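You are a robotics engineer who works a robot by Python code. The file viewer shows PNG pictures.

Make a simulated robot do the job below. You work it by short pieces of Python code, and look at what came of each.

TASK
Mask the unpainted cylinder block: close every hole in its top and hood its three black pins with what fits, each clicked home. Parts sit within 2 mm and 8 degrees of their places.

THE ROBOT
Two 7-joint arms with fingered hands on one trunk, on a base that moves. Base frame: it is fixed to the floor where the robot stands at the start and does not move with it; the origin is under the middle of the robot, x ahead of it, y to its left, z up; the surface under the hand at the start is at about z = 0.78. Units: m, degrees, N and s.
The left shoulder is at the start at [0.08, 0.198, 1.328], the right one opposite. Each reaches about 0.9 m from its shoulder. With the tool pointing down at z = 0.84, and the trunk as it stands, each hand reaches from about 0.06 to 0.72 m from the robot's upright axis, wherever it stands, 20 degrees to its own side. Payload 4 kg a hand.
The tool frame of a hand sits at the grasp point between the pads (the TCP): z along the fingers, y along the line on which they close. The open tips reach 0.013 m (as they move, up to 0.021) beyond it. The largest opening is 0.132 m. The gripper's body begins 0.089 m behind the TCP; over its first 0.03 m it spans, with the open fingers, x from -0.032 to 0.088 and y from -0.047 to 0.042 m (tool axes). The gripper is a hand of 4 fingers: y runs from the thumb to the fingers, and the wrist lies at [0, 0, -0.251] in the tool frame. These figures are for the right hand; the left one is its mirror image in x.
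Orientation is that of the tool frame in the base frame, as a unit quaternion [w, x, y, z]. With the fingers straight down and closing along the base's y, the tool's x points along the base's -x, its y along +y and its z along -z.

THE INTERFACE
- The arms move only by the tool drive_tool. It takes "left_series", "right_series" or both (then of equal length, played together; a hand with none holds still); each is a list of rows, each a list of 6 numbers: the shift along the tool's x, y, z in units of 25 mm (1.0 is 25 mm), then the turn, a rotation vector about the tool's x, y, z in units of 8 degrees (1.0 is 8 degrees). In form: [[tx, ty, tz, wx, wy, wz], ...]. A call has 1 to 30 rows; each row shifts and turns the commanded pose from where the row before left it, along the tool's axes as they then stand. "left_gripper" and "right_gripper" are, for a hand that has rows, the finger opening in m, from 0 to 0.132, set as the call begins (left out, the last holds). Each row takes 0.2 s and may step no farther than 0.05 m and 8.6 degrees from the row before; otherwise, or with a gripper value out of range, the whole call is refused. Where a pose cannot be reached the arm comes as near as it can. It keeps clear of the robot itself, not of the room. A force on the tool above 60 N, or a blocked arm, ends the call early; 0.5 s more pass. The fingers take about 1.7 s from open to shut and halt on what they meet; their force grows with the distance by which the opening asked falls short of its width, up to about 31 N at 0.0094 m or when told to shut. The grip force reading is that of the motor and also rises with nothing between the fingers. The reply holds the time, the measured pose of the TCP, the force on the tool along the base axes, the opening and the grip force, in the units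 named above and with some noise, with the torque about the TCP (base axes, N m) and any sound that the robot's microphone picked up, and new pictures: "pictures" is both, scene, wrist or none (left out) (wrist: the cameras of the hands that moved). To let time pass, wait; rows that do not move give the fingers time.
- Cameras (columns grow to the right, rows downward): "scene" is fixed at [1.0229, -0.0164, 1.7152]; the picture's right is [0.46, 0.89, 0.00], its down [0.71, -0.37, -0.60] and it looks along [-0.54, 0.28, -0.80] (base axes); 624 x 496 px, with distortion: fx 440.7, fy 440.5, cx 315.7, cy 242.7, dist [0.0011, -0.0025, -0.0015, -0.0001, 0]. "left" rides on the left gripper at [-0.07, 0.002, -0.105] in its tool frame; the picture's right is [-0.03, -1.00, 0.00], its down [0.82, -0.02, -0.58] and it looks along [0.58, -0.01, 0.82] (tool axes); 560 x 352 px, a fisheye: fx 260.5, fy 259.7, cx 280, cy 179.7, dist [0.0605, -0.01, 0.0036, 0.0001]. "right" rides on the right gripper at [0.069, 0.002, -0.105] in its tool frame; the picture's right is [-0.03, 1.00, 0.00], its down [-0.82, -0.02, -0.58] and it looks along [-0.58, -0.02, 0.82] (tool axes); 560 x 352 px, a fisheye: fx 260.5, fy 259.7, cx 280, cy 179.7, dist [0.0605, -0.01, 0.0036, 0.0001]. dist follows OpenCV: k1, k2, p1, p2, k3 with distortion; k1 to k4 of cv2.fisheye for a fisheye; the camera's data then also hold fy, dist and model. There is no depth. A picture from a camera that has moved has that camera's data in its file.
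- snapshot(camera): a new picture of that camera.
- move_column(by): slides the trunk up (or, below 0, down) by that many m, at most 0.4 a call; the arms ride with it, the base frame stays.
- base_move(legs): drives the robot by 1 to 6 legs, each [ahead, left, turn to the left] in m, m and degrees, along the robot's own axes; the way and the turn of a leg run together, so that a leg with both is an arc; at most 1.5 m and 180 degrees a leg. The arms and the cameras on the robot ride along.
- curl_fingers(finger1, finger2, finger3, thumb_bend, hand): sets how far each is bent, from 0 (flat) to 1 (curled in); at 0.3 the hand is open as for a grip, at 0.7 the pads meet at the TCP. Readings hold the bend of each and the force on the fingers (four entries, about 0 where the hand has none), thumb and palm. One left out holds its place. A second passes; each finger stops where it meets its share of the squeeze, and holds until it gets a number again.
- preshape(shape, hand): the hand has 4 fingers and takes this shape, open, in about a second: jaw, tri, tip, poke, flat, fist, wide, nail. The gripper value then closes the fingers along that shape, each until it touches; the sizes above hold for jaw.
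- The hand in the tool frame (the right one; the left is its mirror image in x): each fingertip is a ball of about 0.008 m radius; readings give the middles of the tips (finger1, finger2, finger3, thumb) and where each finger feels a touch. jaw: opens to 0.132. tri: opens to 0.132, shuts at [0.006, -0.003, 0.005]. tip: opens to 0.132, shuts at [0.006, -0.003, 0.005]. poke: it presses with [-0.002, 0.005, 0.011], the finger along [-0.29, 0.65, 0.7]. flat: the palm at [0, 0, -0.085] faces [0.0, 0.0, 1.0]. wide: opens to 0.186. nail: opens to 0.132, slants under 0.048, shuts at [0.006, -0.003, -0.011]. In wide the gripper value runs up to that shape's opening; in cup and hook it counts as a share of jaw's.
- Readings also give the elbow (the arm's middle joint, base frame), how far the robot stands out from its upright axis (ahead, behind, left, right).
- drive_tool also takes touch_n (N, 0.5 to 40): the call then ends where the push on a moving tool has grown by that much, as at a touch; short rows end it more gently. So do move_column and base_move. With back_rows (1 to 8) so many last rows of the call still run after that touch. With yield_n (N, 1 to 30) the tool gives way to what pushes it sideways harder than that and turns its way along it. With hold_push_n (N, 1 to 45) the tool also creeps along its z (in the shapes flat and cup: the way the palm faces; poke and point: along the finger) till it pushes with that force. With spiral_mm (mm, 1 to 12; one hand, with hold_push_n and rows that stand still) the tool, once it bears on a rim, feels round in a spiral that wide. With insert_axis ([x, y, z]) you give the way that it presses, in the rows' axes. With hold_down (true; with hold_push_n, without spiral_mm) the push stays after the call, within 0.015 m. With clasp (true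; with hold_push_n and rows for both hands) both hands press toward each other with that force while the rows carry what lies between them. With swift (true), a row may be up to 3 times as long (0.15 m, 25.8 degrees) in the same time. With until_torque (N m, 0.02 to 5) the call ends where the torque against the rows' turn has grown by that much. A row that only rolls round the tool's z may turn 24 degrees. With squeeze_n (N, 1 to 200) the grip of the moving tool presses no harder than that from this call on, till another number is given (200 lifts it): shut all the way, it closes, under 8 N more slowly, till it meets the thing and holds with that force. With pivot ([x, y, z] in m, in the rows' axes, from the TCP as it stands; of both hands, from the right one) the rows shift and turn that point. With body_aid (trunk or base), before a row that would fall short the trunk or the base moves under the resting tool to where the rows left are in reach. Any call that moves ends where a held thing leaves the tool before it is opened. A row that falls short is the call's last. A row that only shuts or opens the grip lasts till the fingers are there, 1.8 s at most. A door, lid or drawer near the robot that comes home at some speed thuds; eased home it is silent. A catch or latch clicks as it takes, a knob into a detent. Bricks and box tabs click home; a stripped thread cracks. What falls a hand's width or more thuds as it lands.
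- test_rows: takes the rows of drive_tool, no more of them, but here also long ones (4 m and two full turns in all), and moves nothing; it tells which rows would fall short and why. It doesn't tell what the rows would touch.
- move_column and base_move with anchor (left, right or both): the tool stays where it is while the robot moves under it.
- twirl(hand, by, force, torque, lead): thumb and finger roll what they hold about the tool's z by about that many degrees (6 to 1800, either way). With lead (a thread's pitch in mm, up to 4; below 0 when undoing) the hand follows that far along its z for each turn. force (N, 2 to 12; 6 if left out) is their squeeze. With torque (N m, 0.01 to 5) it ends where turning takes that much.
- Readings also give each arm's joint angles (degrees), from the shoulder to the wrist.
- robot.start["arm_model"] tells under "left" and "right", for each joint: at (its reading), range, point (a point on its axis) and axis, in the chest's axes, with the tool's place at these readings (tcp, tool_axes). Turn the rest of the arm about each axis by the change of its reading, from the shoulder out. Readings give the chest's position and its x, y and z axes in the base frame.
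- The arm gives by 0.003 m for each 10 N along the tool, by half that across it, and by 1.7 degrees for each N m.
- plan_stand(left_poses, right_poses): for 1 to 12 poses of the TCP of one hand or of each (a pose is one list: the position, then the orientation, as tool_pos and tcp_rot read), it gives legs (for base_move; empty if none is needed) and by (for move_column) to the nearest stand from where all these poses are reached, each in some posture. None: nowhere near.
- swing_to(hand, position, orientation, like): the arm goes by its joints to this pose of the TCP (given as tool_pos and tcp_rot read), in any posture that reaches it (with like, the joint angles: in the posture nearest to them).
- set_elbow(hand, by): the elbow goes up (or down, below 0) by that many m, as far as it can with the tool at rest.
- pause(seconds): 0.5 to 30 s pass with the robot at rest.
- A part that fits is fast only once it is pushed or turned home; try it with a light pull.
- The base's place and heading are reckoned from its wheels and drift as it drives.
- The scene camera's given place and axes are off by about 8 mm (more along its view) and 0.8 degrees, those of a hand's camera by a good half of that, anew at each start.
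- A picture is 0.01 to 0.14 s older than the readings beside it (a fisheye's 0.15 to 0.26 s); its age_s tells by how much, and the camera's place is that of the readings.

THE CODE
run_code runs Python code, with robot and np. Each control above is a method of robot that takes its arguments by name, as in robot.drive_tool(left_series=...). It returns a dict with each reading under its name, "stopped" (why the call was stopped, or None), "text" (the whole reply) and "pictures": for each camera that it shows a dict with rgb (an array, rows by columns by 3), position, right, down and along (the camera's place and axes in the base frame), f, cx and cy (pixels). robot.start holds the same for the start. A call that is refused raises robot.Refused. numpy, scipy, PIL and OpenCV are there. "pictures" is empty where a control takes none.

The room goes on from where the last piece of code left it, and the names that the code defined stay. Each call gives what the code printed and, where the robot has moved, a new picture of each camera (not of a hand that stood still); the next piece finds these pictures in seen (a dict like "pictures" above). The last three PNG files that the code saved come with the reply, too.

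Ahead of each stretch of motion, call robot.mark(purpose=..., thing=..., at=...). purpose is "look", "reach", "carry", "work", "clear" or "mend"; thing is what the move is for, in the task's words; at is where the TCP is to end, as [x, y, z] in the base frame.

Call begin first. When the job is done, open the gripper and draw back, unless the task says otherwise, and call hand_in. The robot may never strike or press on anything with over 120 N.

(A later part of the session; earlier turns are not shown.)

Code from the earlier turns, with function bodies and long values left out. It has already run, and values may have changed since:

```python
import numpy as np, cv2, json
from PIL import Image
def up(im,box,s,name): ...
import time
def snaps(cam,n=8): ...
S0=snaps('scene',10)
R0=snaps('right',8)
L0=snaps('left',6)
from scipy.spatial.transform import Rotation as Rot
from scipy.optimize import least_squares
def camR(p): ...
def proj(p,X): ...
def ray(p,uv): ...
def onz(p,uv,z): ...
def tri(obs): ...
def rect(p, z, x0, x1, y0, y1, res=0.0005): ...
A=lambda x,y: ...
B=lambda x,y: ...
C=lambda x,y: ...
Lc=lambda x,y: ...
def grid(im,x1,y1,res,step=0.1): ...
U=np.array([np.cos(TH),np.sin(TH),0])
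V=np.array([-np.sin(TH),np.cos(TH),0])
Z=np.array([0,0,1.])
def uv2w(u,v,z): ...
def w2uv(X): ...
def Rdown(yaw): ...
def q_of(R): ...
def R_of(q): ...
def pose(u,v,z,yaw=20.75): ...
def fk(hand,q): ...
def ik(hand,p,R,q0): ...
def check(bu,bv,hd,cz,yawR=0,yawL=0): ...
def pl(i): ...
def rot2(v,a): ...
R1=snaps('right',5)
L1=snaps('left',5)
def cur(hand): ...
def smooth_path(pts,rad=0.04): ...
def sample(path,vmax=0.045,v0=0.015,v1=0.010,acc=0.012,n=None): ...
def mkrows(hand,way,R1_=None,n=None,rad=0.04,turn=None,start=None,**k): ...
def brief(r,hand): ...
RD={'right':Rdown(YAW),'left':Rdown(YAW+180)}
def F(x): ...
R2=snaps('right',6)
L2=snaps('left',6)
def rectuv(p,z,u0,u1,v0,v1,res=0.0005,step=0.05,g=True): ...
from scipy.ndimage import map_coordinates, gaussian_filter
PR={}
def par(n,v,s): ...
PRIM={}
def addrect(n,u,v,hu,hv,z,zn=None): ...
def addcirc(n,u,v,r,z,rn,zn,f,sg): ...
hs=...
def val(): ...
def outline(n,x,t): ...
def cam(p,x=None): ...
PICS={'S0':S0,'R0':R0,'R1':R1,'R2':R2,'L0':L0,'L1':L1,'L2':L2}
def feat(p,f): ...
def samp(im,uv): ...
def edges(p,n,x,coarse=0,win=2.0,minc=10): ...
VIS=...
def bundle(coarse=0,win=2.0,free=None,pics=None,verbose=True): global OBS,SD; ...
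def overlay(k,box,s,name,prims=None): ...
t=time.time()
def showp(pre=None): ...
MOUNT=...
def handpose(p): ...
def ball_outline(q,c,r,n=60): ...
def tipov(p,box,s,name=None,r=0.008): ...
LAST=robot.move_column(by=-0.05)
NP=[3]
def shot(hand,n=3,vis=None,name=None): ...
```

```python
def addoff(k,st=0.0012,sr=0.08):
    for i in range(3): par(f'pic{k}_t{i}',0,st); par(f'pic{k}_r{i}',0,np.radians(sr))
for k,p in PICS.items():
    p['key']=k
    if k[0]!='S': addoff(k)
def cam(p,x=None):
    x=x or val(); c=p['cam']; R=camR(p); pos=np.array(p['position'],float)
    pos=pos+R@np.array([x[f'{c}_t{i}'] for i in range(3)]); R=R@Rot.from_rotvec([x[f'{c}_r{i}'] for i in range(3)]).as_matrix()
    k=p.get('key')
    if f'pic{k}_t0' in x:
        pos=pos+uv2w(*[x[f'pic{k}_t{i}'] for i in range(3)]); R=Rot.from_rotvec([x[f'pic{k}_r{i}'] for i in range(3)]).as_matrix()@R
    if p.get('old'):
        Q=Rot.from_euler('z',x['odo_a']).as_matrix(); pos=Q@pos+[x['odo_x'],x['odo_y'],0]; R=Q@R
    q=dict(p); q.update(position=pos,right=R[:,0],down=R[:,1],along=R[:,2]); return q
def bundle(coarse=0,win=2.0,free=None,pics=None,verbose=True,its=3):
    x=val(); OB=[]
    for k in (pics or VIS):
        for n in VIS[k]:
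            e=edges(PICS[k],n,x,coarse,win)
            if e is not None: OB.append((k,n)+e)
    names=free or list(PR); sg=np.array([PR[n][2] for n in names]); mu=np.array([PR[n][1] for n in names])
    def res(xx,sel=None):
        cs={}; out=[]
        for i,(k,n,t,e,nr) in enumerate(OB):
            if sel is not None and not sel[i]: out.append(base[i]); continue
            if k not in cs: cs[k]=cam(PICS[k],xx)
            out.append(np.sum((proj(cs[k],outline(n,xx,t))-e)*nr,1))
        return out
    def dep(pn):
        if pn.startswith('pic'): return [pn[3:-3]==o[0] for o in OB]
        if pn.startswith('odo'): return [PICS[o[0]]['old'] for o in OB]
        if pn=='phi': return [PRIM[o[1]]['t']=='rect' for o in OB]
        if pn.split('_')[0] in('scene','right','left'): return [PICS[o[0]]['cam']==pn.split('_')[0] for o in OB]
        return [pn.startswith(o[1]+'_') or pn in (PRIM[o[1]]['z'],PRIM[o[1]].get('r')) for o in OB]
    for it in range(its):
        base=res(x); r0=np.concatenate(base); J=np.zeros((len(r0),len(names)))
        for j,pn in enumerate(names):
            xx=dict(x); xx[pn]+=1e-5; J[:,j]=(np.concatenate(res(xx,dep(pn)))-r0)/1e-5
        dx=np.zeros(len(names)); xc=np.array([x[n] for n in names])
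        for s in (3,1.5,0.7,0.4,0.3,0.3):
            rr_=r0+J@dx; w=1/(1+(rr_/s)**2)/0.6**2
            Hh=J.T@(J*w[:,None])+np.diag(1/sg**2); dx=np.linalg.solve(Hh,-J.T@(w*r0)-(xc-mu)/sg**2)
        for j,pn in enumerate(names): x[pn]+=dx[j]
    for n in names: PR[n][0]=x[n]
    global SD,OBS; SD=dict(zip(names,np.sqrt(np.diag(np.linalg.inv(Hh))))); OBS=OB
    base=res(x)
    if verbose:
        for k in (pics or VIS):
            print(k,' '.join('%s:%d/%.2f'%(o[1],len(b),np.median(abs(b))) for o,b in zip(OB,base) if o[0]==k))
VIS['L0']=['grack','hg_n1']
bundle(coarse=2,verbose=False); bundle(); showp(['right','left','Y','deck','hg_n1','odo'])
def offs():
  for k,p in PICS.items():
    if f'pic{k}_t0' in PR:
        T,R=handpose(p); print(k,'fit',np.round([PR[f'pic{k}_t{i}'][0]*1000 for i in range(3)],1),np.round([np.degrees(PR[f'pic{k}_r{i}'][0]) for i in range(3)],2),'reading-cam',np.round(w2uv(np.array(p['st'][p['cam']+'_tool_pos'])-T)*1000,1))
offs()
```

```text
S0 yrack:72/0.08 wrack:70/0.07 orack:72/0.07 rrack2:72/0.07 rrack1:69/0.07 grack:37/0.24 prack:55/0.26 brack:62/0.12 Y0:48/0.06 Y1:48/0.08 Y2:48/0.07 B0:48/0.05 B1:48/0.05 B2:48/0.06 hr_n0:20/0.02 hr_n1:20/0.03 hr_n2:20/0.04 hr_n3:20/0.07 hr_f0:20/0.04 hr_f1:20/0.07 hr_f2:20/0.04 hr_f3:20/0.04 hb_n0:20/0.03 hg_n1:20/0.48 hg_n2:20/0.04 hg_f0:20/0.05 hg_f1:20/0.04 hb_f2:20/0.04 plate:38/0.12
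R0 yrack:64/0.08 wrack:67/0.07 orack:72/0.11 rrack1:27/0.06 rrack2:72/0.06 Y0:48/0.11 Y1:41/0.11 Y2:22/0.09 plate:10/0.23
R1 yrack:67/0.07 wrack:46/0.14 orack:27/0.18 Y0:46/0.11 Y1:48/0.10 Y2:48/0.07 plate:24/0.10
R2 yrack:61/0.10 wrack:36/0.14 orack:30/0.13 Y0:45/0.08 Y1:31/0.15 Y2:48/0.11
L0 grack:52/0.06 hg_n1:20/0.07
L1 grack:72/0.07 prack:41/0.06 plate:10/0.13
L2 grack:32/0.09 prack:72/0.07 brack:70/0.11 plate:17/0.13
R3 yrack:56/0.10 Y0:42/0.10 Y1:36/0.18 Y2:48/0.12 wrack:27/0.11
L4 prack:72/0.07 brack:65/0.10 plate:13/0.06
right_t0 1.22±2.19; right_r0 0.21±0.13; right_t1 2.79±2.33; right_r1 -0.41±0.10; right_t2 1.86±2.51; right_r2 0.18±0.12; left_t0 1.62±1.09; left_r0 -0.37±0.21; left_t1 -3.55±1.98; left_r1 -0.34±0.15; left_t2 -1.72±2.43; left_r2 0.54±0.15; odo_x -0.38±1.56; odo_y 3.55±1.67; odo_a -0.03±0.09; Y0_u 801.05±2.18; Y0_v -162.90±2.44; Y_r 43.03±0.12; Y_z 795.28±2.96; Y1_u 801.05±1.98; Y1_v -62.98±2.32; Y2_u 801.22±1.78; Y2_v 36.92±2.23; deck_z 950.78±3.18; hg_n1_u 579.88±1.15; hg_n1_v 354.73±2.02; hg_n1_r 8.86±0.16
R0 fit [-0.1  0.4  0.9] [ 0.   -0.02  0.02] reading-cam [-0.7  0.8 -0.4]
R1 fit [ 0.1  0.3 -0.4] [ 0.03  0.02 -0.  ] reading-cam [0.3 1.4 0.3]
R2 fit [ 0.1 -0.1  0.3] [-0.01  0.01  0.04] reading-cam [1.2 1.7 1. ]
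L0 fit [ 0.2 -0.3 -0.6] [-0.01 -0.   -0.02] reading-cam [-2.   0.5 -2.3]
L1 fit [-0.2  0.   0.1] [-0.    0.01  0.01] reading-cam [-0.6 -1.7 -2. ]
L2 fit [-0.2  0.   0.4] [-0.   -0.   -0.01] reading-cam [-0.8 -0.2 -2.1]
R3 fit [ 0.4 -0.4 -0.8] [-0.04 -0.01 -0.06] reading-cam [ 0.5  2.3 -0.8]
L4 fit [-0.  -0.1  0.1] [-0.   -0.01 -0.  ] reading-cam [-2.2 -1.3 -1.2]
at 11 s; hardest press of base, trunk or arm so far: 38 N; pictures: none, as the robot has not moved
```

```python
for i,v in enumerate((0.0002,0.0028,-0.0003)): PR[f'right_t{i}']=[v,v,0.0005]
VIS['S0'].remove('hg_n1')
bundle(verbose=False); showp(['right','Y','deck','yrack','B'])
GP={'right':np.array([0.018,0,0.005]),'left':np.array([-0.018,0,0.005])}
def mpose(p):
    T,R=handpose(p); k=p['key']; x=val()
    if f'pic{k}_t0' in x:
        Q=Rot.from_rotvec([x[f'pic{k}_r{i}'] for i in range(3)]); c=np.array(p['position'])
        T=c+Q.apply(T-c)+uv2w(*[x[f'pic{k}_t{i}'] for i in range(3)]); R=Q*R
    return T,R
def P3(n,dz=0): x=val(); return uv2w(x[n+'_u'],x[n+'_v'],x[PRIM[n]['z']]+dz)
def drive(hand,rows,grip=None,**k):
    global LAST
    a={hand+'_series':rows}
    if grip is not None: a[hand+'_gripper']=float(grip)
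    LAST=robot.drive_tool(**a,**k); brief(LAST,hand); return LAST
STILL=[[0.]*6]
def shot(hand,n=3,vis=None,fit=True,coarse=3):
    p=snaps(hand,n); p['cam']=hand; p['st']=LAST; p['old']=False
    k=hand[0].upper()+str(NP[0]); NP[0]+=1; PICS[k]=p; p['key']=k
    if vis:
        VIS[k]=list(vis); addoff(k)
        fr=[f'pic{k}_{a}{i}' for a in 'tr' for i in range(3)]
        bundle(coarse=coarse,free=fr,pics=[k],verbose=False,its=2); bundle(free=fr,pics=[k],its=2)
        print('  offset mm',np.round([PR[n_][0]*1000 for n_ in fr[:3]],1),np.round(np.degrees([PR[n_][0] for n_ in fr[3:]]),2),end=' ')
    T,R=mpose(p); print(k,'hand',w2uv(T),'reading minus that',np.round(w2uv(np.array(LAST[hand+'_tool_pos'])-T)*1000,1),'rot',np.round(np.degrees((R*RD[hand].inv()).as_rotvec()),2))
    return p
st=mpose(PICS['R3']); tgt=P3('Y0',0.0115)-RD['right'].apply(GP['right'])
print(w2uv(st[0]),w2uv(tgt))
rows=mkrows('right',[tgt+[0,0,0.028],tgt],RD['right'],start=st,rad=0.02,v0=0.012,v1=0.006,acc=0.005)+STILL
print(len(rows),robot.test_rows(right_series=rows)['text'])
drive('right',rows,0.046)
p=shot('right',3,['yrack','Y0','Y1','Y2'])
tipov(p,(160,70,410,240),5,'a.png')
```

```text
right_t0 0.21±0.49; right_r0 0.18±0.12; right_t1 2.89±0.49; right_r1 -0.46±0.08; right_t2 -0.20±0.49; right_r2 0.23±0.08; yrack_u 800.18±0.99; yrack_v -63.95±0.92; yrack_hu 48.14±0.14; yrack_hv 150.15±0.39; yrack_z 794.53±1.11; Y0_u 800.02±1.09; Y0_v -163.83±1.00; Y_r 43.01±0.12; Y_z 796.93±1.09; Y1_u 800.13±0.98; Y1_v -63.90±0.90; Y2_u 800.39±0.89; Y2_v 35.98±0.88; B0_u 644.81±4.56; B0_v 254.11±9.42; B_r 39.46±0.61; deck_z 950.78±11.53; B1_u 644.95±4.56; B1_v 354.83±10.92; B2_u 645.07±4.57; B2_v 455.47±12.44
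[ 0.7869 -0.1524  0.8614] [ 0.818  -0.1638  0.8134]
7 every row is in reach
right fingertips at the last pose, as now bent (base frame): [[0.795, 0.163, 0.808], [0.828, 0.176, 0.808], [0.852, 0.115, 0.808], [0.818, 0.102, 0.808]]
t 12.4 right uvz [ 0.8204 -0.1612  0.8175] rot err [ 0.1 -0.5  0.2] F [-1.   0.1  8. ] w 0.0456 g 0.1 stop: None
   >> right joints allow a turn about the tool's z of: [140.0, -210.0]
R5 yrack:36/0.13 Y0:29/0.68 Y1:33/0.30 Y2:24/0.10
  offset mm [-1.6 -0.3 -1.2] [-0.03  0.01 -0.1 ] R5 hand [ 0.8186 -0.1641  0.8171] reading minus that [1.8 2.9 0.4] rot [ 0.2  -0.24  0.22]
at 12 s; hardest press of base, trunk or arm so far: 38 N; pictures: scene, right, a.png
```

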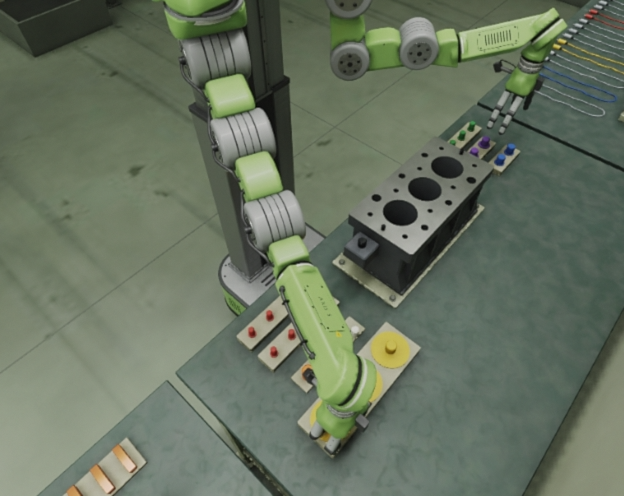

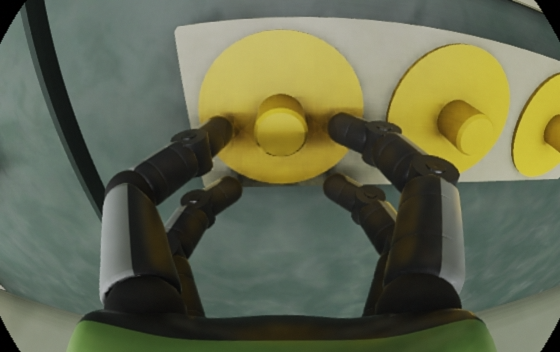

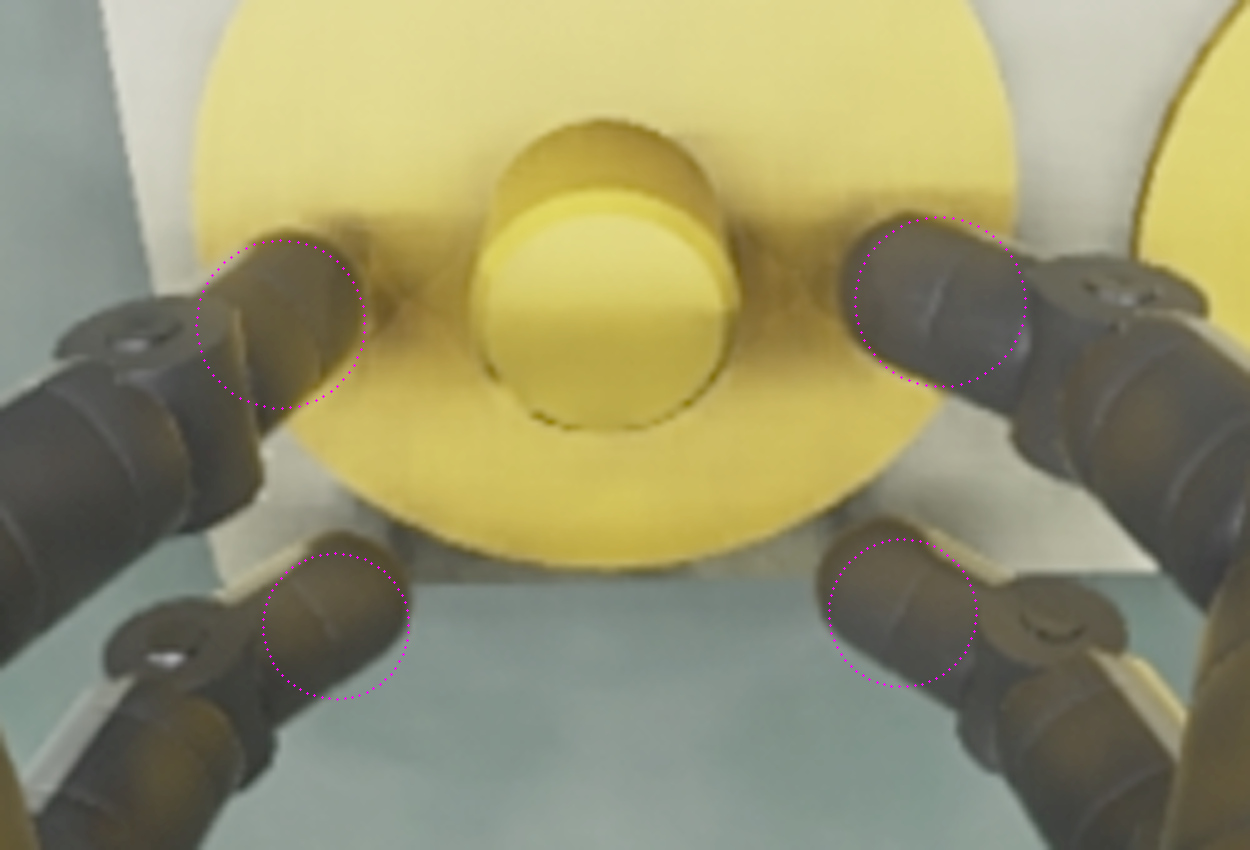

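```python
print('\n'.join(l for l in LAST['text'].split('\n') if not l.startswith('left')))
overlay(p,(160,0,560,240),3,'a.png',['yrack','Y0','Y1','Y2'])
```

```text
time_s: 12.4
right_tool_pos: [0.8243, 0.1399, 0.8175]
right_tcp_rot: [0.004, -0.182, 0.983, 0.0]
right_ft_force: [-1.0, -0.3, 8.0]
right_ft_torque: [0.02, 0.2, 0.03]
right_gripper_width: 0.0456
right_grip_force: 0.1
right_shape: tip
right_bend: [0.56, 0.56, 0.56, 0.56]
right_finger forces: [5.3, 0.0, 0.0, 0.0, 1.9, 0.0]
right_fingertips: [[0.0181, 0.0312, 0.0053], [-0.0182, 0.0307, 0.0044], [-0.0185, -0.0311, 0.005], [0.0178, -0.0311, 0.0053]]
right_touch: [[0.0199, 0.0297, 0.014], -, -, [0.0203, -0.0343, 0.0145]]
right_joint angles: [24.6, 52.3, 2.5, 35.0, 145.3, 108.8, 29.9]
right_elbow: [0.5176, 0.159, 1.1085]
right joints allow a turn about the tool's z of: [140.0, -210.0]
trunk travel left (down, up): [-0.685, 0.155]
robot x, y, heading: [0.0839, 0.3361, 20.6]
stands out: [0.683, 0.275, 0.601, 0.512]
chest position: [0.085, 0.3394, 1.276]
chest axes: [[0.9367, 0.3502, -0.0014], [-0.3502, 0.9367, -0.001], [0.001, 0.0014, 1.0]]
hardest press of base, trunk or arm so far: 38 N
at 12 s; hardest press of base, trunk or arm so far: 38 N; pictures: a.png
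```

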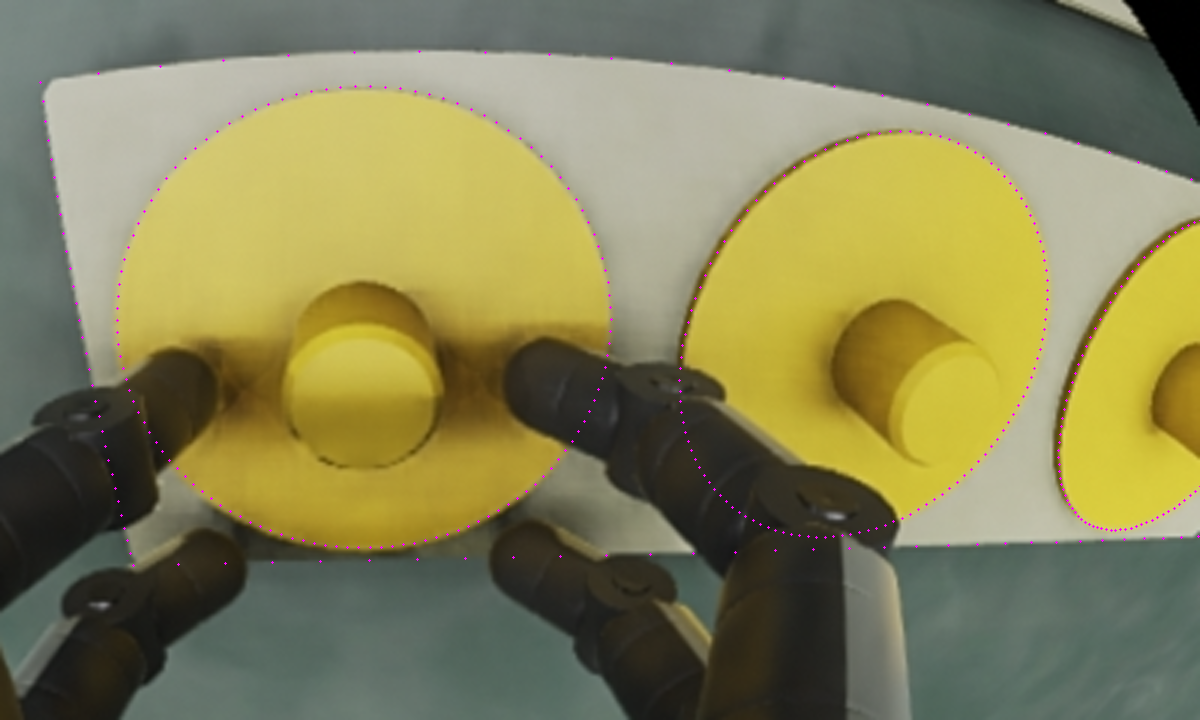

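```python
def cr(x,y,x0,y0,s): return np.array([x0+(x+.5)/s-.5,y0+(y+.5)/s-.5])
TIPOBS={'right':[(R2,{(0.018,-0.033):cr(273,183,160,95,5),(0.018,0.033):cr(936,163,160,95,5),(-0.018,-0.033):cr(324,475,160,95,5),(-0.018,0.033):cr(904,461,160,95,5)}),
 (R1,{(0.018,-0.074):cr(257,217,100,100,6),(0.018,0.074):cr(301,168,370,100,6),(-0.018,-0.074):cr(365,546,100,100,6),(-0.018,0.074):cr(215,510,370,100,6)})],
 'left':[(L1,{(-0.018,0.074):cr(253,208,100,100,6),(-0.018,-0.074):cr(289,226,370,100,6),(0.018,0.074):cr(349,538,100,100,6),(0.018,-0.074):cr(187,552,370,100,6)})]}
def tipfit(hand,dy=0,dz=0):
    def f(t):
        x=val(); out=[]
        for i in range(3): x[f'{hand}_t{i}']=t[i]
        for p_,d in TIPOBS[hand]:
            q=cam(dict(p_,old=False,key=None),x); T,R=handpose(p_)
            for (a,b),uv in d.items(): out+=list(proj(q,T+R.apply([a,b-np.sign(b)*dy,0.005+dz]))[0]-uv)
        return out
    s=least_squares(f,np.zeros(3),x_scale=0.001); print(hand,dy,dz,'t',s.x*1000,'tool',MOUNT[hand]['R']@s.x*1000,'rms',np.std(s.fun)); return s.x
for h in('right','left'):
    tipfit(h); tipfit(h,0.0007,0.0007)
```

```text
right 0 0 t [ 0.3402  3.5754 -6.9157] tool [ 1.0673  0.3727 -7.7103] rms 0.6227615238301805
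right 0.0007 0.0007 t [ 0.3328  3.021  -4.849 ] tool [ 0.3264  0.3448 -5.703 ] rms 0.6572413855284225
left 0 0 t [ 0.8409  1.6148 -7.9146] tool [-3.2639 -0.7546 -7.3982] rms 0.56199181849343
left 0.0007 0.0007 t [ 0.8356  1.117  -6.1065] tool [-2.6283 -0.7663 -5.6339] rms 0.38401803646418275
at 12 s; hardest press of base, trunk or arm so far: 38 N; pictures: none, as the robot has not moved
```

```python
for i,v in enumerate((0.00034,0.0033,-0.0059)): PR[f'right_t{i}']=[v,v,0.0002]
for i,v in enumerate((0.00084,0.00135,-0.0070)): PR[f'left_t{i}']=[v,v,0.0003]
VIS['S0'].append('hg_n1'); VIS['R5']=['yrack','Y1','Y2']
# edge bias of dark holes in the blurred scene picture
par('scene_hb',-0.001,0.001)
_outline=outline
def bundle(coarse=0,win=2.0,free=None,pics=None,verbose=True,its=3):
    x=val(); OB=[]
    for k in (pics or VIS):
        for n in VIS[k]:
            e=edges(PICS[k],n,x,coarse,win)
            if e is not None: OB.append((k,n)+e)
    if not OB: print('no edges'); return
    names=free or list(PR); sg=np.array([PR[n][2] for n in names]); mu=np.array([PR[n][1] for n in names])
    def res(xx,sel=None):
        cs={}; out=[]
        for i,(k,n,t,e,nr) in enumerate(OB):
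            if sel is not None and not sel[i]: out.append(base[i]); continue
            if k not in cs: cs[k]=cam(PICS[k],xx)
            out.append(np.sum((proj(cs[k],outline(n,xx,t))-e)*nr,1)+(xx[PICS[k]['cam']+'_hb']*400 if PRIM[n]['sg']<0 else 0))
        return out
    def dep(pn):
        if pn.startswith('pic'): return [pn[3:-3]==o[0] for o in OB]
        if pn.startswith('odo'): return [PICS[o[0]]['old'] for o in OB]
        if pn=='phi': return [PRIM[o[1]]['t']=='rect' for o in OB]
        if pn.split('_')[0] in('scene','right','left'): return [PICS[o[0]]['cam']==pn.split('_')[0] for o in OB]
        return [pn.startswith(o[1]+'_') or pn in (PRIM[o[1]]['z'],PRIM[o[1]].get('r')) for o in OB]
    for it in range(its):
        base=res(x); r0=np.concatenate(base); J=np.zeros((len(r0),len(names)))
        for j,pn in enumerate(names):
            xx=dict(x); xx[pn]+=1e-5; J[:,j]=(np.concatenate(res(xx,dep(pn)))-r0)/1e-5
        dx=np.zeros(len(names)); xc=np.array([x[n] for n in names])
        for s in (30,8,3,1.5,0.7,0.4,0.3,0.3):
            rr_=r0+J@dx; w=1/(1+(rr_/s)**2)/0.6**2
            Hh=J.T@(J*w[:,None])+np.diag(1/sg**2); dx=np.linalg.solve(Hh,-J.T@(w*r0)-(xc-mu)/sg**2)
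        for j,pn in enumerate(names): x[pn]+=dx[j]
    for n in names: PR[n][0]=x[n]
    global SD,OBS; SD=dict(zip(names,np.sqrt(np.diag(np.linalg.inv(Hh))))); OBS=OB
    base=res(x)
    if verbose:
        for k in (pics or VIS):
            print(k,' '.join('%s:%d/%.2f'%(o[1],len(b),np.median(abs(b))) for o,b in zip(OB,base) if o[0]==k))
par('right_hb',-0.0003,0.0005); par('left_hb',-0.0003,0.0005)
for n in list(PR):
    if n.endswith('_z'): PR[n][0]+=0.0065
    if n.endswith('_u') and PR[n[:-2]+'_v'][0]<0.2: PR[n][0]-=0.003
PR['scene_t2'][0]-=0.005
bundle(coarse=6,verbose=False); bundle(coarse=2,verbose=False); bundle(); showp(['right','left','Y','deck','B','scene','low','rr_','plate','grack_z','brack_z','yrack_z']); offs()
print(w2uv(mpose(PICS['R5'])[0]),w2uv(P3('Y0')))
```

```text
S0 yrack:72/0.07 wrack:70/0.07 orack:72/0.06 rrack2:72/0.07 rrack1:69/0.07 grack:36/0.23 prack:55/0.26 brack:63/0.14 Y0:48/0.06 Y1:48/0.10 Y2:48/0.07 B0:48/0.05 B1:48/0.04 B2:48/0.06 hr_n0:20/0.05 hr_n1:20/0.06 hr_n2:20/0.09 hr_n3:20/0.11 hr_f0:20/0.05 hr_f1:20/0.08 hr_f2:20/0.07 hr_f3:20/0.07 hb_n0:20/0.06 hg_n2:20/0.04 hg_f0:20/0.06 hg_f1:20/0.05 hb_f2:20/0.07 plate:38/0.11 hg_n1:20/0.16
R0 yrack:64/0.08 wrack:67/0.07 orack:72/0.12 rrack1:27/0.06 rrack2:72/0.06 Y0:48/0.13 Y1:41/0.11 Y2:22/0.08 plate:10/0.23
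R1 yrack:67/0.08 wrack:46/0.15 orack:27/0.18 Y0:46/0.12 Y1:48/0.09 Y2:48/0.07 plate:24/0.11
R2 yrack:61/0.08 wrack:37/0.15 orack:30/0.13 Y0:45/0.09 Y1:31/0.13 Y2:48/0.11
L0 grack:52/0.05 hg_n1:20/0.06
L1 grack:72/0.07 prack:41/0.06 plate:10/0.14
L2 grack:32/0.09 prack:72/0.07 brack:70/0.10 plate:17/0.14
R3 yrack:56/0.09 Y0:42/0.11 Y1:36/0.17 Y2:48/0.09 wrack:27/0.12
L4 prack:72/0.07 brack:65/0.09 plate:13/0.08
R5 yrack:36/0.06 Y1:33/0.22 Y2:24/0.09
scene_t0 -1.73±2.73; scene_r0 -0.06±0.14; scene_t1 -13.28±2.62; scene_r1 0.05±0.13; scene_t2 2.77±1.82; scene_r2 0.15±0.11; right_t0 0.36±0.20; right_r0 0.10±0.11; right_t1 3.33±0.20; right_r1 -0.54±0.07; right_t2 -5.88±0.20; right_r2 0.36±0.07; left_t0 0.91±0.29; left_r0 -0.28±0.13; left_t1 1.28±0.29; left_r1 -0.37±0.11; left_t2 -7.02±0.29; left_r2 0.74±0.10; yrack_z 799.77±0.86; low_z 787.88±0.89; rr_z 799.88±1.04; grack_z 798.24±1.12; brack_z 798.63±0.95; plate_u 644.46±0.61; plate_v 352.36±0.63; plate_hu 100.67±0.35; plate_hv 215.71±0.75; plate_z 786.32±1.28; Y0_u 797.60±0.83; Y0_v -163.64±0.74; Y_r 43.06±0.10; Y_z 802.35±0.84; Y1_u 797.97±0.75; Y1_v -63.70±0.67; Y2_u 798.44±0.69; Y2_v 36.16±0.68; B0_u 644.09±0.81; B0_v 253.80±1.34; B_r 40.01±0.39; deck_z 957.55±1.48; B1_u 644.55±0.82; B1_v 354.17±1.47; B2_u 644.98±0.85; B2_v 454.40±1.62; scene_hb -0.59±0.32; right_hb -0.30±0.50; left_hb -0.18±0.49
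R0 fit [0.3 0.6 1. ] [ 0.02 -0.02  0.  ] reading-cam [-0.7  0.8 -0.4]
R1 fit [ 1.3  0.4 -0.2] [ 0.04 -0.01  0.02] reading-cam [0.3 1.4 0.3]
R2 fit [0.3 0.2 0.6] [-0.01  0.01  0.05] reading-cam [1.2 1.7 1. ]
L0 fit [-0.3 -0.6 -0.7] [-0.    0.01 -0.01] reading-cam [-2.   0.5 -2.3]
L1 fit [ 0.  -0.4 -0. ] [-0.01  0.    0.02] reading-cam [-0.6 -1.7 -2. ]
L2 fit [-0.6  0.1  0.3] [-0.    0.   -0.02] reading-cam [-0.8 -0.2 -2.1]
R3 fit [ 0.7 -0.1 -0.5] [-0.04 -0.   -0.05] reading-cam [ 0.5  2.3 -0.8]
L4 fit [-0.5 -0.   0. ] [-0.01  0.   -0.01] reading-cam [-2.2 -1.3 -1.2]
R5 fit [-1.1 -0.4 -0.8] [-0.02  0.01 -0.04] reading-cam [ 0.2  2.4 -0.8]
[ 0.8191 -0.1641  0.8175] [ 0.7976 -0.1636  0.8023]
at 12 s; hardest press of base, trunk or arm so far: 38 N; pictures: none, as the robot has not moved
```

```python
import re
def cmdpose(hand):
    t=robot.test_rows(**{hand+'_series':[[0,0,0,0,0,0]]})['text']
    a=np.array(json.loads(re.search(r'\[\[.*\]\]',t).group(0))); T,R=cur(hand)
    return (a-R.apply(np.array(LAST[hand+'_fingertips']))).mean(0)
print(w2uv(cmdpose('right')),w2uv(cur('right')[0]))
```

```text
[ 0.8188 -0.1618  0.813 ] [ 0.8204 -0.1612  0.8175]
at 12 s; hardest press of base, trunk or arm so far: 38 N; pictures: scene
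```

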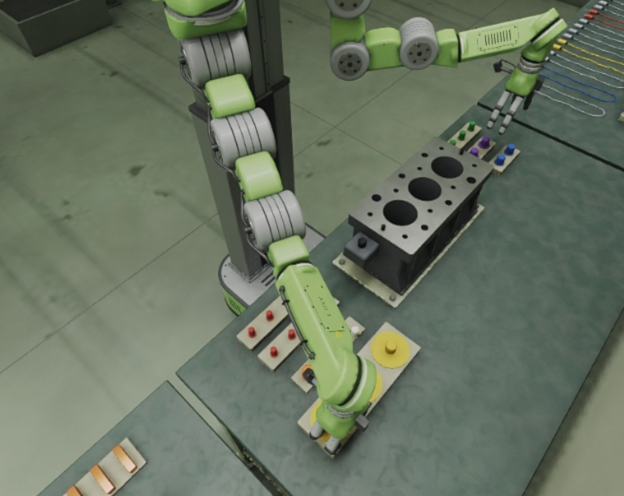

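```python
RC={'right':RD['right'],'left':RD['left']}   # commanded orientation, kept by me
def relrows(hand,deltas,R1_=None,**k):
    # deltas: way points relative to the commanded pose, base axes
    return mkrows(hand,[np.asarray(d,float) for d in deltas],R1_ or RC[hand],start=(np.zeros(3),RC[hand]),**k)
def fing(hand): print('\n'.join(l for l in LAST['text'].split('\n') if l.startswith((hand+'_finger',hand+'_touch',hand+'_ft_t'))))
drive('right',relrows('right',[uv2w(-0.0029,0.0002,0.0063)],n=1))
drive('right',STILL,0.008); fing('right')
p=shot('right',3,['yrack','Y1','Y2']); tipov(p,(160,70,410,240),5,'a.png')
```

```text
t 13.0 right uvz [ 0.8166 -0.1621  0.8201] rot err [ 0.2 -0.3  0.2] F [-0.  -0.1  0.4] w 0.0454 g 0.0 stop: None
   >> right joints allow a turn about the tool's z of: [140.0, -200.0]
t 14.3 right uvz [ 0.8167 -0.162   0.82  ] rot err [ 0.2 -0.3  0.2] F [ 0.3 -0.3 -0.3] w 0.0184 g 31.2 stop: None
   >> right joints allow a turn about the tool's z of: [140.0, -200.0]
right_ft_torque: [0.01, 0.0, 0.01]
right_finger forces: [28.8, 0.1, 0.0, 0.1, 29.0, 0.1]
right_fingertips: [[0.0179, 0.0171, 0.0036], [-0.0181, 0.0054, -0.0001], [-0.0174, -0.0043, -0.0002], [0.0183, -0.0152, 0.0045]]
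right_touch: [[0.0191, 0.0132, 0.0036], -, -, [0.0188, -0.011, 0.0038]]
R6 yrack:42/0.11 Y1:37/0.22 Y2:25/0.08
  offset mm [-0.3 -0.6  0.4] [ 0.    0.   -0.03] R6 hand [ 0.8159 -0.1635  0.8192] reading minus that [0.8 1.4 0.8] rot [ 0.05 -0.32  0.22]
at 14 s; hardest press of base, trunk or arm so far: 38 N; pictures: scene, right, a.png
```

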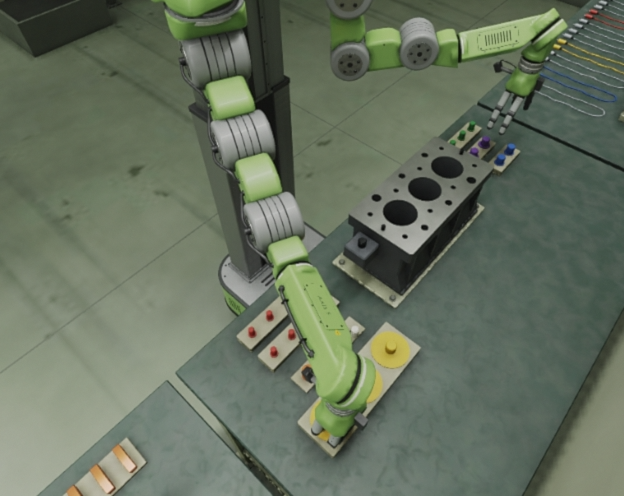

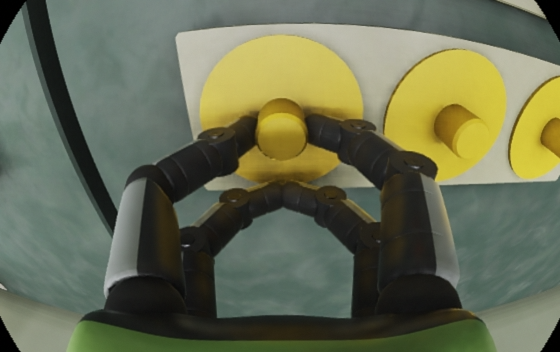

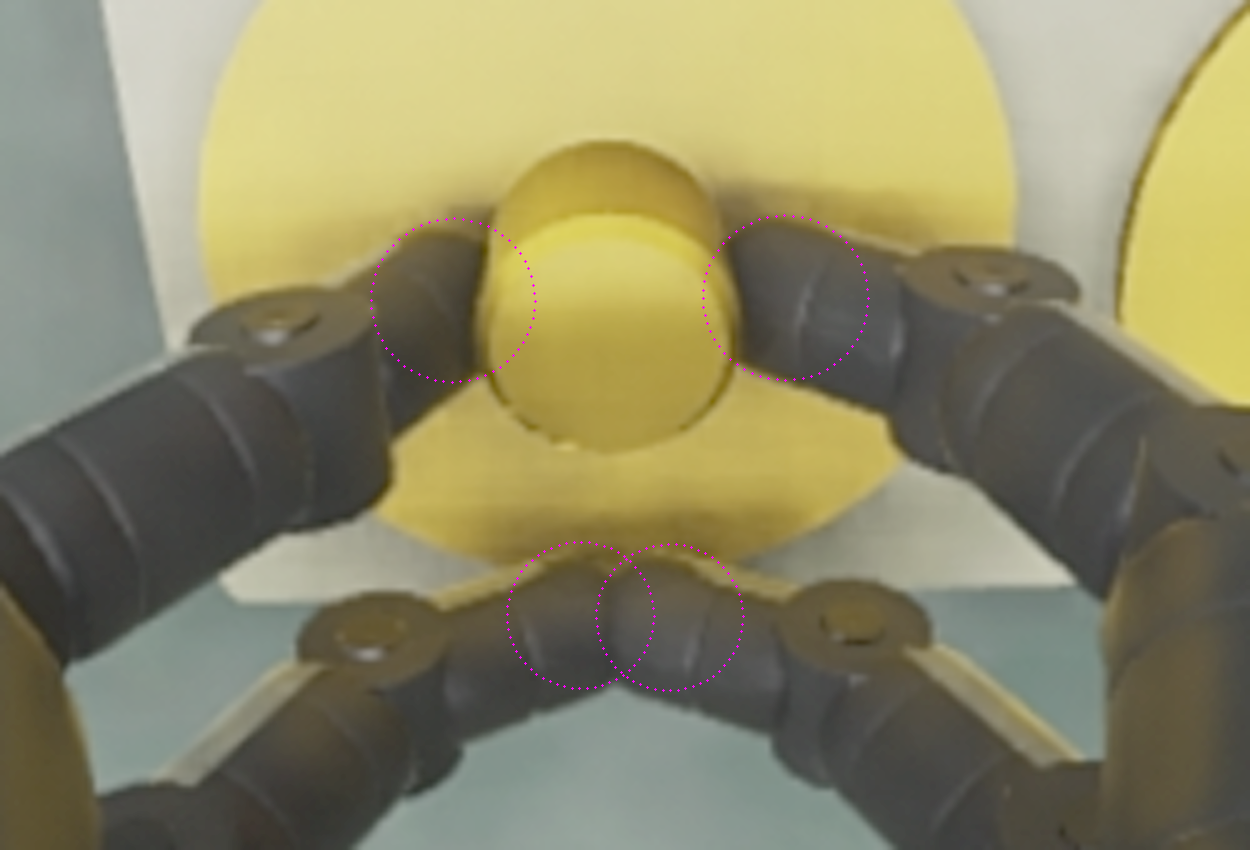

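```python
PG=p
st=mpose(p); seat=P3('B2')+uv2w(0.018,0,0.0025+0.017)
hov=seat+[0,0,0.028]
way=[st[0]+[0,0,0.07],uv2w(0.79,0.06,1.02),hov+uv2w(0.02,-0.05,0.012),hov]
rows=relrows('right',[w-st[0] for w in way],rad=0.045,v0=0.008,acc=0.009)+STILL
print(len(rows),robot.test_rows(right_series=rows)['text'])
robot.mark(purpose="carry",thing="yellow bore plug",at=F(seat))
drive('right',rows); fing('right')
HOLES=[n for n in PRIM if n[0] in 'hB']
p=shot('right',4); overlay(p,(0,0,560,250),2.5,'a.png',HOLES)
```

```text
22 every row is in reach
right fingertips at the last pose, as now bent (base frame): [[0.433, 0.669, 1.0], [0.471, 0.671, 1.004], [0.475, 0.661, 1.004], [0.445, 0.638, 1.0]]
t 19.5 right uvz [0.6594 0.4564 1.0038] rot err [ 0.  -0.2  0.1] F [ 0.6 -0.  -0.1] w 0.0184 g 31.3 stop: None
   >> right joints allow a turn about the tool's z of: [110.0, -250.0]
right_ft_torque: [0.0, -0.02, 0.0]
right_finger forces: [28.9, 0.0, 0.1, 0.1, 28.9, 0.0]
right_fingertips: [[0.0179, 0.0171, 0.0036], [-0.0181, 0.0054, -0.0001], [-0.0184, -0.0041, 0.0001], [0.0183, -0.0152, 0.0045]]
right_touch: [[0.0185, 0.0134, 0.0034], -, -, [0.0187, -0.011, 0.0042]]
R7 hand [0.6598 0.4522 1.0034] reading minus that [-0.4  4.2  0.4] rot [ 0.03 -0.19  0.25]
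at 20 s; hardest press of base, trunk or arm so far: 38 N; pictures: scene, right, a.png
```

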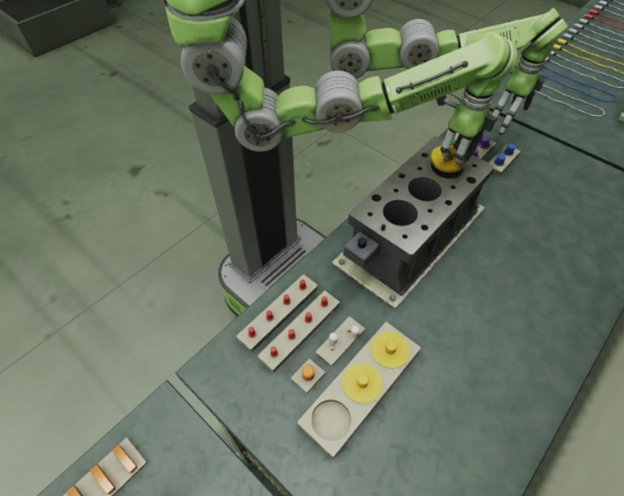

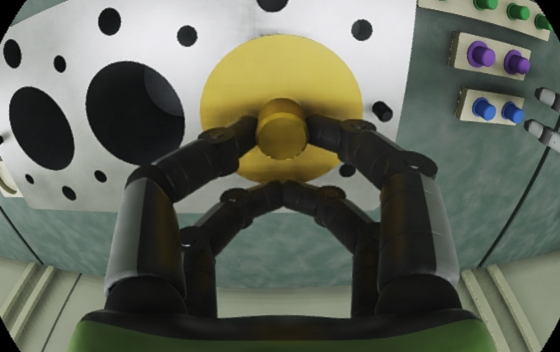

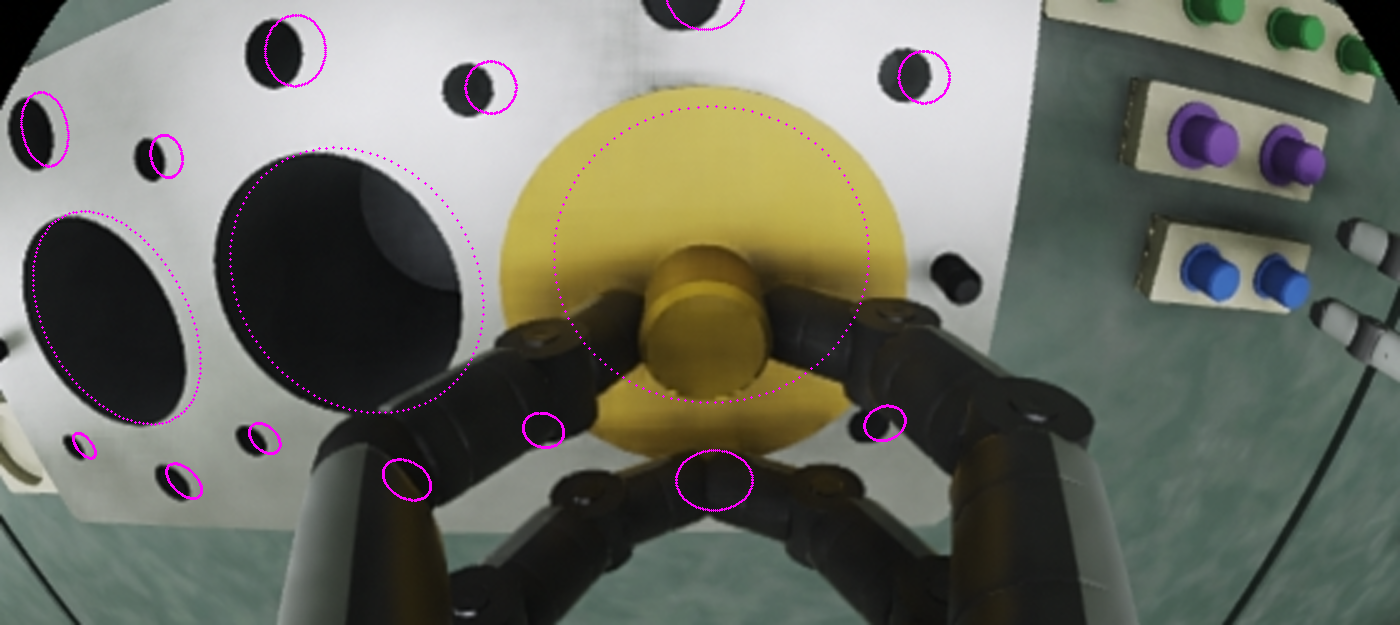

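```python
for n in PR:
    if n.startswith('pic') and n[-2]=='t': PR[n][2]=0.002
k=p['key']; addoff(k,0.003,0.1); PR[f'pic{k}_t1'][0]=0.005
VIS[k]=['B0','B1','hr_n1','hr_n2','hr_n3','hr_f0','hr_f1','hg_n1','hb_n0','hg_f0']
fr=[f'pic{k}_{a}{i}' for a in 'tr' for i in range(3)]
bundle(coarse=4,free=fr,pics=[k]); VIS[k]+=['prack','brack']
bundle(coarse=2,verbose=False); bundle(); showp(['right','Y','deck','B','h']); offs()
overlay(p,(0,0,560,250),2.5,'a.png',HOLES+['prack','brack'])
def heldfit(p,r,zt,f,xy=(0.018,0),free_z=False,arc=None,coarse=3,minc=12):
    # circle fixed in the tool frame at depth zt; returns its centre in the tool frame
    q=cam(p); T,R=mpose(p); im=feat(p,f); lum=feat(p,'lum'); c=np.array([xy[0],xy[1],zt])
    t=np.linspace(0,2*np.pi,90,endpoint=False) if arc is None else np.radians(arc)
    def pts(c): return proj(q,T+R.apply(c+r*np.stack([np.cos(t),np.sin(t),0*t],1)))
    for it,win in enumerate((coarse+1,2,1.5)):
        uv=pts(c); cen=proj(q,T+R.apply(c))[0]; nr=uv-cen; nr/=np.linalg.norm(nr,axis=1)[:,None]
        o=np.arange(-win-1,win+1.01,0.25); pr=samp(im,uv[:,None,:]+o[None,:,None]*nr[:,None,:]); gr=pr[:,:-8]-pr[:,8:]; oo=o[4:-4]
        kk=gr.argmax(1); gm=gr.max(1); wg=np.clip(gr-0.6*gm[:,None],0,None)*(abs(oo[None,:]-oo[kk][:,None])<1.6); off=(wg*oo).sum(1)/np.maximum(wg.sum(1),1e-9)
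        e=uv+off[:,None]*nr; good=(kk>0)&(kk<len(oo)-1)&(gm>minc)&(samp(lum,e+3*nr)>65)
        g=lambda a:np.sum((pts(np.r_[a[:2],a[2] if free_z else zt])-e)*nr,1)[good]
        s=least_squares(g,c,x_scale=0.001,loss='cauchy',f_scale=0.3); c=np.r_[s.x[:2],s.x[2] if free_z else zt]
    print('held',np.round(c*1000,2),'n',good.sum(),'res %.2f'%np.median(abs(s.fun))); return c
for pp in (PG,p): c=heldfit(pp,PR['Y_r'][0],0.0168,'yellow'); c=heldfit(pp,PR['Y_r'][0],0.0168,'yellow',free_z=True)
T,R=mpose(p); print('lid',w2uv(T+R.apply(c)),'bore',w2uv(P3('B2')))
```

```text
R7 B0:48/0.14 B1:40/0.11 hr_n1:20/0.15 hr_n2:20/0.24 hr_n3:20/0.27 hr_f0:20/0.05 hr_f1:20/0.19 hg_n1:20/0.26 hg_f0:20/0.25
S0 yrack:72/0.07 wrack:70/0.07 orack:72/0.06 rrack2:72/0.07 rrack1:69/0.07 grack:37/0.26 prack:55/0.27 brack:60/0.11 Y0:48/0.07 Y1:48/0.10 Y2:48/0.07 B0:48/0.04 B1:48/0.05 B2:48/0.09 hr_n0:20/0.04 hr_n1:20/0.07 hr_n2:20/0.05 hr_n3:20/0.09 hr_f0:20/0.09 hr_f1:20/0.09 hr_f2:20/0.05 hr_f3:20/0.06 hb_n0:20/0.06 hg_n2:20/0.03 hg_f0:20/0.08 hg_f1:20/0.05 hb_f2:20/0.07 plate:38/0.11 hg_n1:20/0.12
R0 yrack:64/0.09 wrack:67/0.06 orack:72/0.12 rrack1:27/0.06 rrack2:72/0.06 Y0:48/0.11 Y1:41/0.11 Y2:22/0.07 plate:10/0.20
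R1 yrack:67/0.08 wrack:46/0.14 orack:27/0.18 Y0:46/0.11 Y1:48/0.10 Y2:48/0.06 plate:24/0.10
R2 yrack:61/0.07 wrack:36/0.14 orack:30/0.12 Y0:45/0.08 Y1:31/0.10 Y2:48/0.11
L0 grack:52/0.08 hg_n1:20/0.06
L1 grack:72/0.07 prack:41/0.06 plate:10/0.14
L2 grack:32/0.09 prack:72/0.07 brack:70/0.11 plate:17/0.13
R3 yrack:56/0.09 Y0:42/0.11 Y1:36/0.17 Y2:48/0.10 wrack:27/0.12
L4 prack:72/0.08 brack:65/0.10 plate:13/0.07
R5 yrack:36/0.06 Y1:33/0.20 Y2:24/0.09
R6 yrack:42/0.10 Y1:37/0.19 Y2:25/0.06
R7 B0:48/0.09 B1:40/0.05 hr_n1:20/0.05 hr_n2:20/0.09 hr_n3:20/0.08 hr_f0:20/0.07 hr_f1:20/0.06 hg_n1:20/0.07 hg_f0:20/0.07 prack:67/0.07 brack:64/0.08
right_t0 0.36±0.20; right_r0 0.12±0.09; right_t1 3.32±0.20; right_r1 -0.52±0.07; right_t2 -5.89±0.20; right_r2 0.33±0.09; Y0_u 797.98±1.04; Y0_v -163.72±1.00; Y_r 43.13±0.12; Y_z 801.91±1.09; Y1_u 798.30±0.94; Y1_v -63.62±0.91; Y2_u 798.64±0.86; Y2_v 36.32±0.90; B0_u 644.64±0.82; B0_v 252.43±0.94; B_r 39.98±0.15; deck_z 959.22±1.01; B1_u 645.02±0.80; B1_v 352.73±0.95; B2_u 645.32±0.92; B2_v 452.80±1.11; hr_n0_u 596.24±0.96; hr_n0_v 202.61±1.07; hr_r 6.36±0.10; hr_n1_u 596.71±0.82; hr_n1_v 302.64±0.97; hr_n2_u 597.10±0.81; hr_n2_v 403.06±0.99; hr_n3_u 597.47±0.85; hr_n3_v 503.48±1.07; hr_f0_u 692.47±0.87; hr_f0_v 202.03±0.97; hr_f1_u 692.88±0.83; hr_f1_v 302.41±0.93; hr_f2_u 693.18±0.99; hr_f2_v 402.17±1.14; hr_f3_u 693.49±1.05; hr_f3_v 502.60±1.25; hb_n0_u 576.46±0.97; hb_n0_v 252.82±1.10; hb_r 11.00±20.00; hg_n1_u 578.83±0.81; hg_n1_v 352.92±0.99; hg_r 8.00±20.00; hg_n2_u 579.14±1.03; hg_n2_v 453.11±1.25; hg_f0_u 710.67±0.86; hg_f0_v 252.24±0.94; hg_f1_u 711.02±0.96; hg_f1_v 352.08±1.10; hb_f2_u 713.48±1.01; hb_f2_v 452.15±1.19; hg_n1_r 8.83±0.11; hg_n2_r 8.72±0.45; hg_f0_r 8.74±0.21; hg_f1_r 8.52±0.40; hb_n0_r 11.88±0.40; hb_f2_r 11.81±0.42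; right_hb -0.52±0.28
R0 fit [-0.2  0.9  1.2] [ 0.   -0.01 -0.01] reading-cam [-0.7  0.8 -0.4]
R1 fit [ 1.7  1.  -0.2] [0.02 0.01 0.02] reading-cam [0.3 1.4 0.3]
R2 fit [0.7 0.2 0.5] [-0.02  0.01  0.06] reading-cam [1.2 1.7 1. ]
L0 fit [ 0.2 -0.8 -0.4] [-0.01  0.02  0.01] reading-cam [-2.   0.5 -2.3]
L1 fit [-0.1 -1.2 -0.2] [-0.01  0.    0.01] reading-cam [-0.6 -1.7 -2. ]
L2 fit [-1.2 -0.3  0. ] [-0.01  0.01 -0.02] reading-cam [-0.8 -0.2 -2.1]
R3 fit [ 1.  -0.2 -0.7] [-0.04 -0.   -0.04] reading-cam [ 0.5  2.3 -0.8]
L4 fit [-1.1 -0.4 -0.2] [-0.01  0.   -0.02] reading-cam [-2.2 -1.3 -1.2]
R5 fit [-0.7 -0.5 -1.1] [-0.02  0.01 -0.02] reading-cam [ 0.2  2.4 -0.8]
R6 fit [ 0.1 -0.7  0.1] [-0.    0.   -0.02] reading-cam [0.5 0.8 1.2]
R7 fit [0.6 3.6 0.2] [ 0.08 -0.03 -0.  ] reading-cam [-0.4  4.2  0.4]
held [18.52  0.48 16.8 ] n 59 res 0.26
held [18.56  0.4  15.78] n 60 res 0.11
held [18.52  0.52 16.8 ] n 62 res 0.24
held [18.56  0.42 16.17] n 62 res 0.18
lid [0.642  0.4563 0.9874] bore [0.6453 0.4528 0.9592]
at 20 s; hardest press of base, trunk or arm so far: 38 N; pictures: a.png
```

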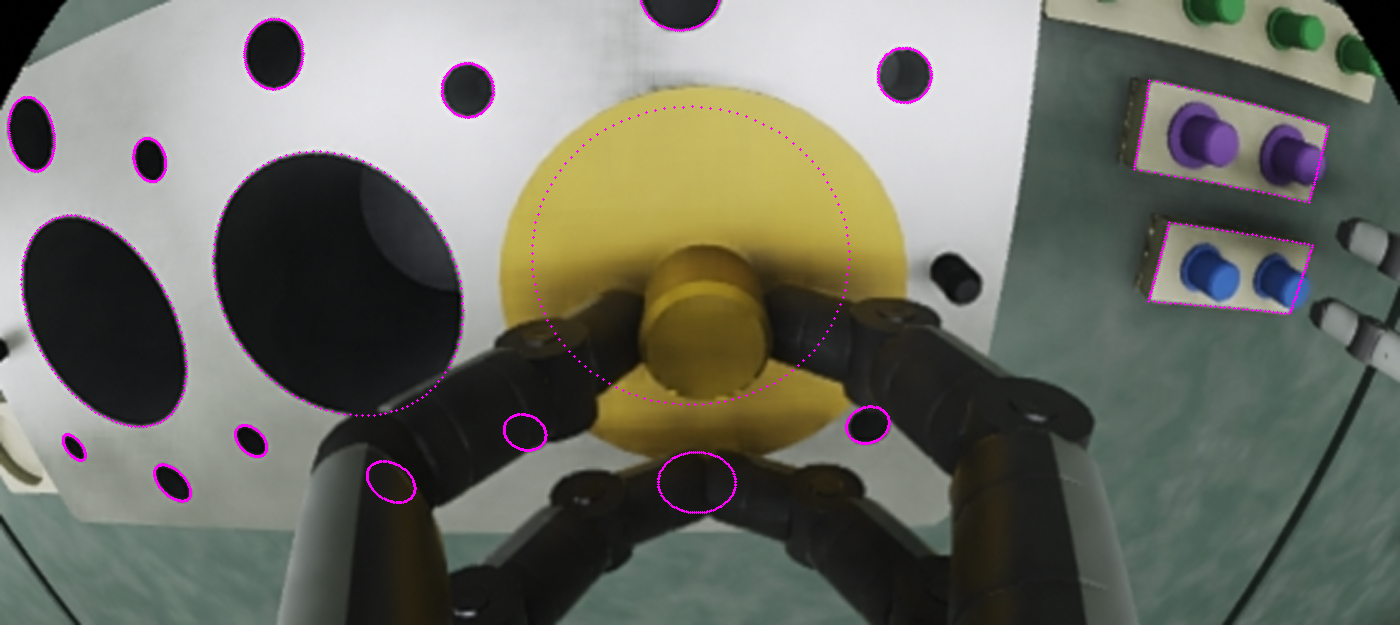

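```python
d=P3('B2')-(T+R.apply(c)); lat=np.array([d[0],d[1],0]); z0=LAST['right_tool_pos'][2]
rows=relrows('right',[lat+[0,0,-0.005]],n=2)+[[0,0,0.18,0,0,0]]*5
drive('right',rows,touch_n=5); fing('right'); print('went down',z0-LAST['right_tool_pos'][2])
p=shot('right',3,['B0','B1','hr_n1','hr_n2','hr_n3','hr_f0','hr_f1'],coarse=5)
c2=heldfit(p,PR['Y_r'][0],0.0168,'yellow',free_z=True); T,R=mpose(p); print('lid',w2uv(T+R.apply(c2)),'bore',w2uv(P3('B2')))
```

```text
t 21.4 right uvz [0.6641 0.4523 0.9877] rot err [-0.2 -0.2  0.1] F [0.4 1.4 2.1] w 0.0184 g 31.2 stop: stopped in row 7 (right hand): the force on the tool changed by as much as was asked; the commanded pose now lies on the row's line, as far along as the tool got
   >> right joints allow a turn about the tool's z of: [110.0, -250.0]
   >> stopped in row 7 (right hand): the force on the tool changed by as much as was asked; the commanded pose now lies on the row's line, as far along as the tool got
right_ft_torque: [-0.01, 0.05, -0.06]
right_finger forces: [29.9, 0.0, 0.0, 0.1, 29.4, 0.0]
right_fingertips: [[0.0175, 0.0171, 0.0051], [-0.0181, 0.0054, -0.0001], [-0.0178, -0.0052, 0.0006], [0.0181, -0.0154, 0.0038]]
right_touch: [[0.0191, 0.0126, 0.0047], -, -, [0.019, -0.0106, 0.0037]]
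went down 0.016100000000000003
R8 B0:35/0.09 B1:39/0.07 hr_n1:20/0.04 hr_n2:20/0.09 hr_n3:20/0.07 hr_f0:20/0.06 hr_f1:20/0.03
  offset mm [ 0.2  0.6 -1.2] [0.02 0.01 0.06] R8 hand [0.6634 0.4513 0.9868] reading minus that [0.8 1.  0.9] rot [-0.08 -0.16  0.26]
held [18.81  0.36 15.7 ] n 52 res 0.25
lid [0.6446 0.4516 0.9711] bore [0.6453 0.4528 0.9592]
at 21 s; hardest press of base, trunk or arm so far: 38 N; pictures: scene, right
```

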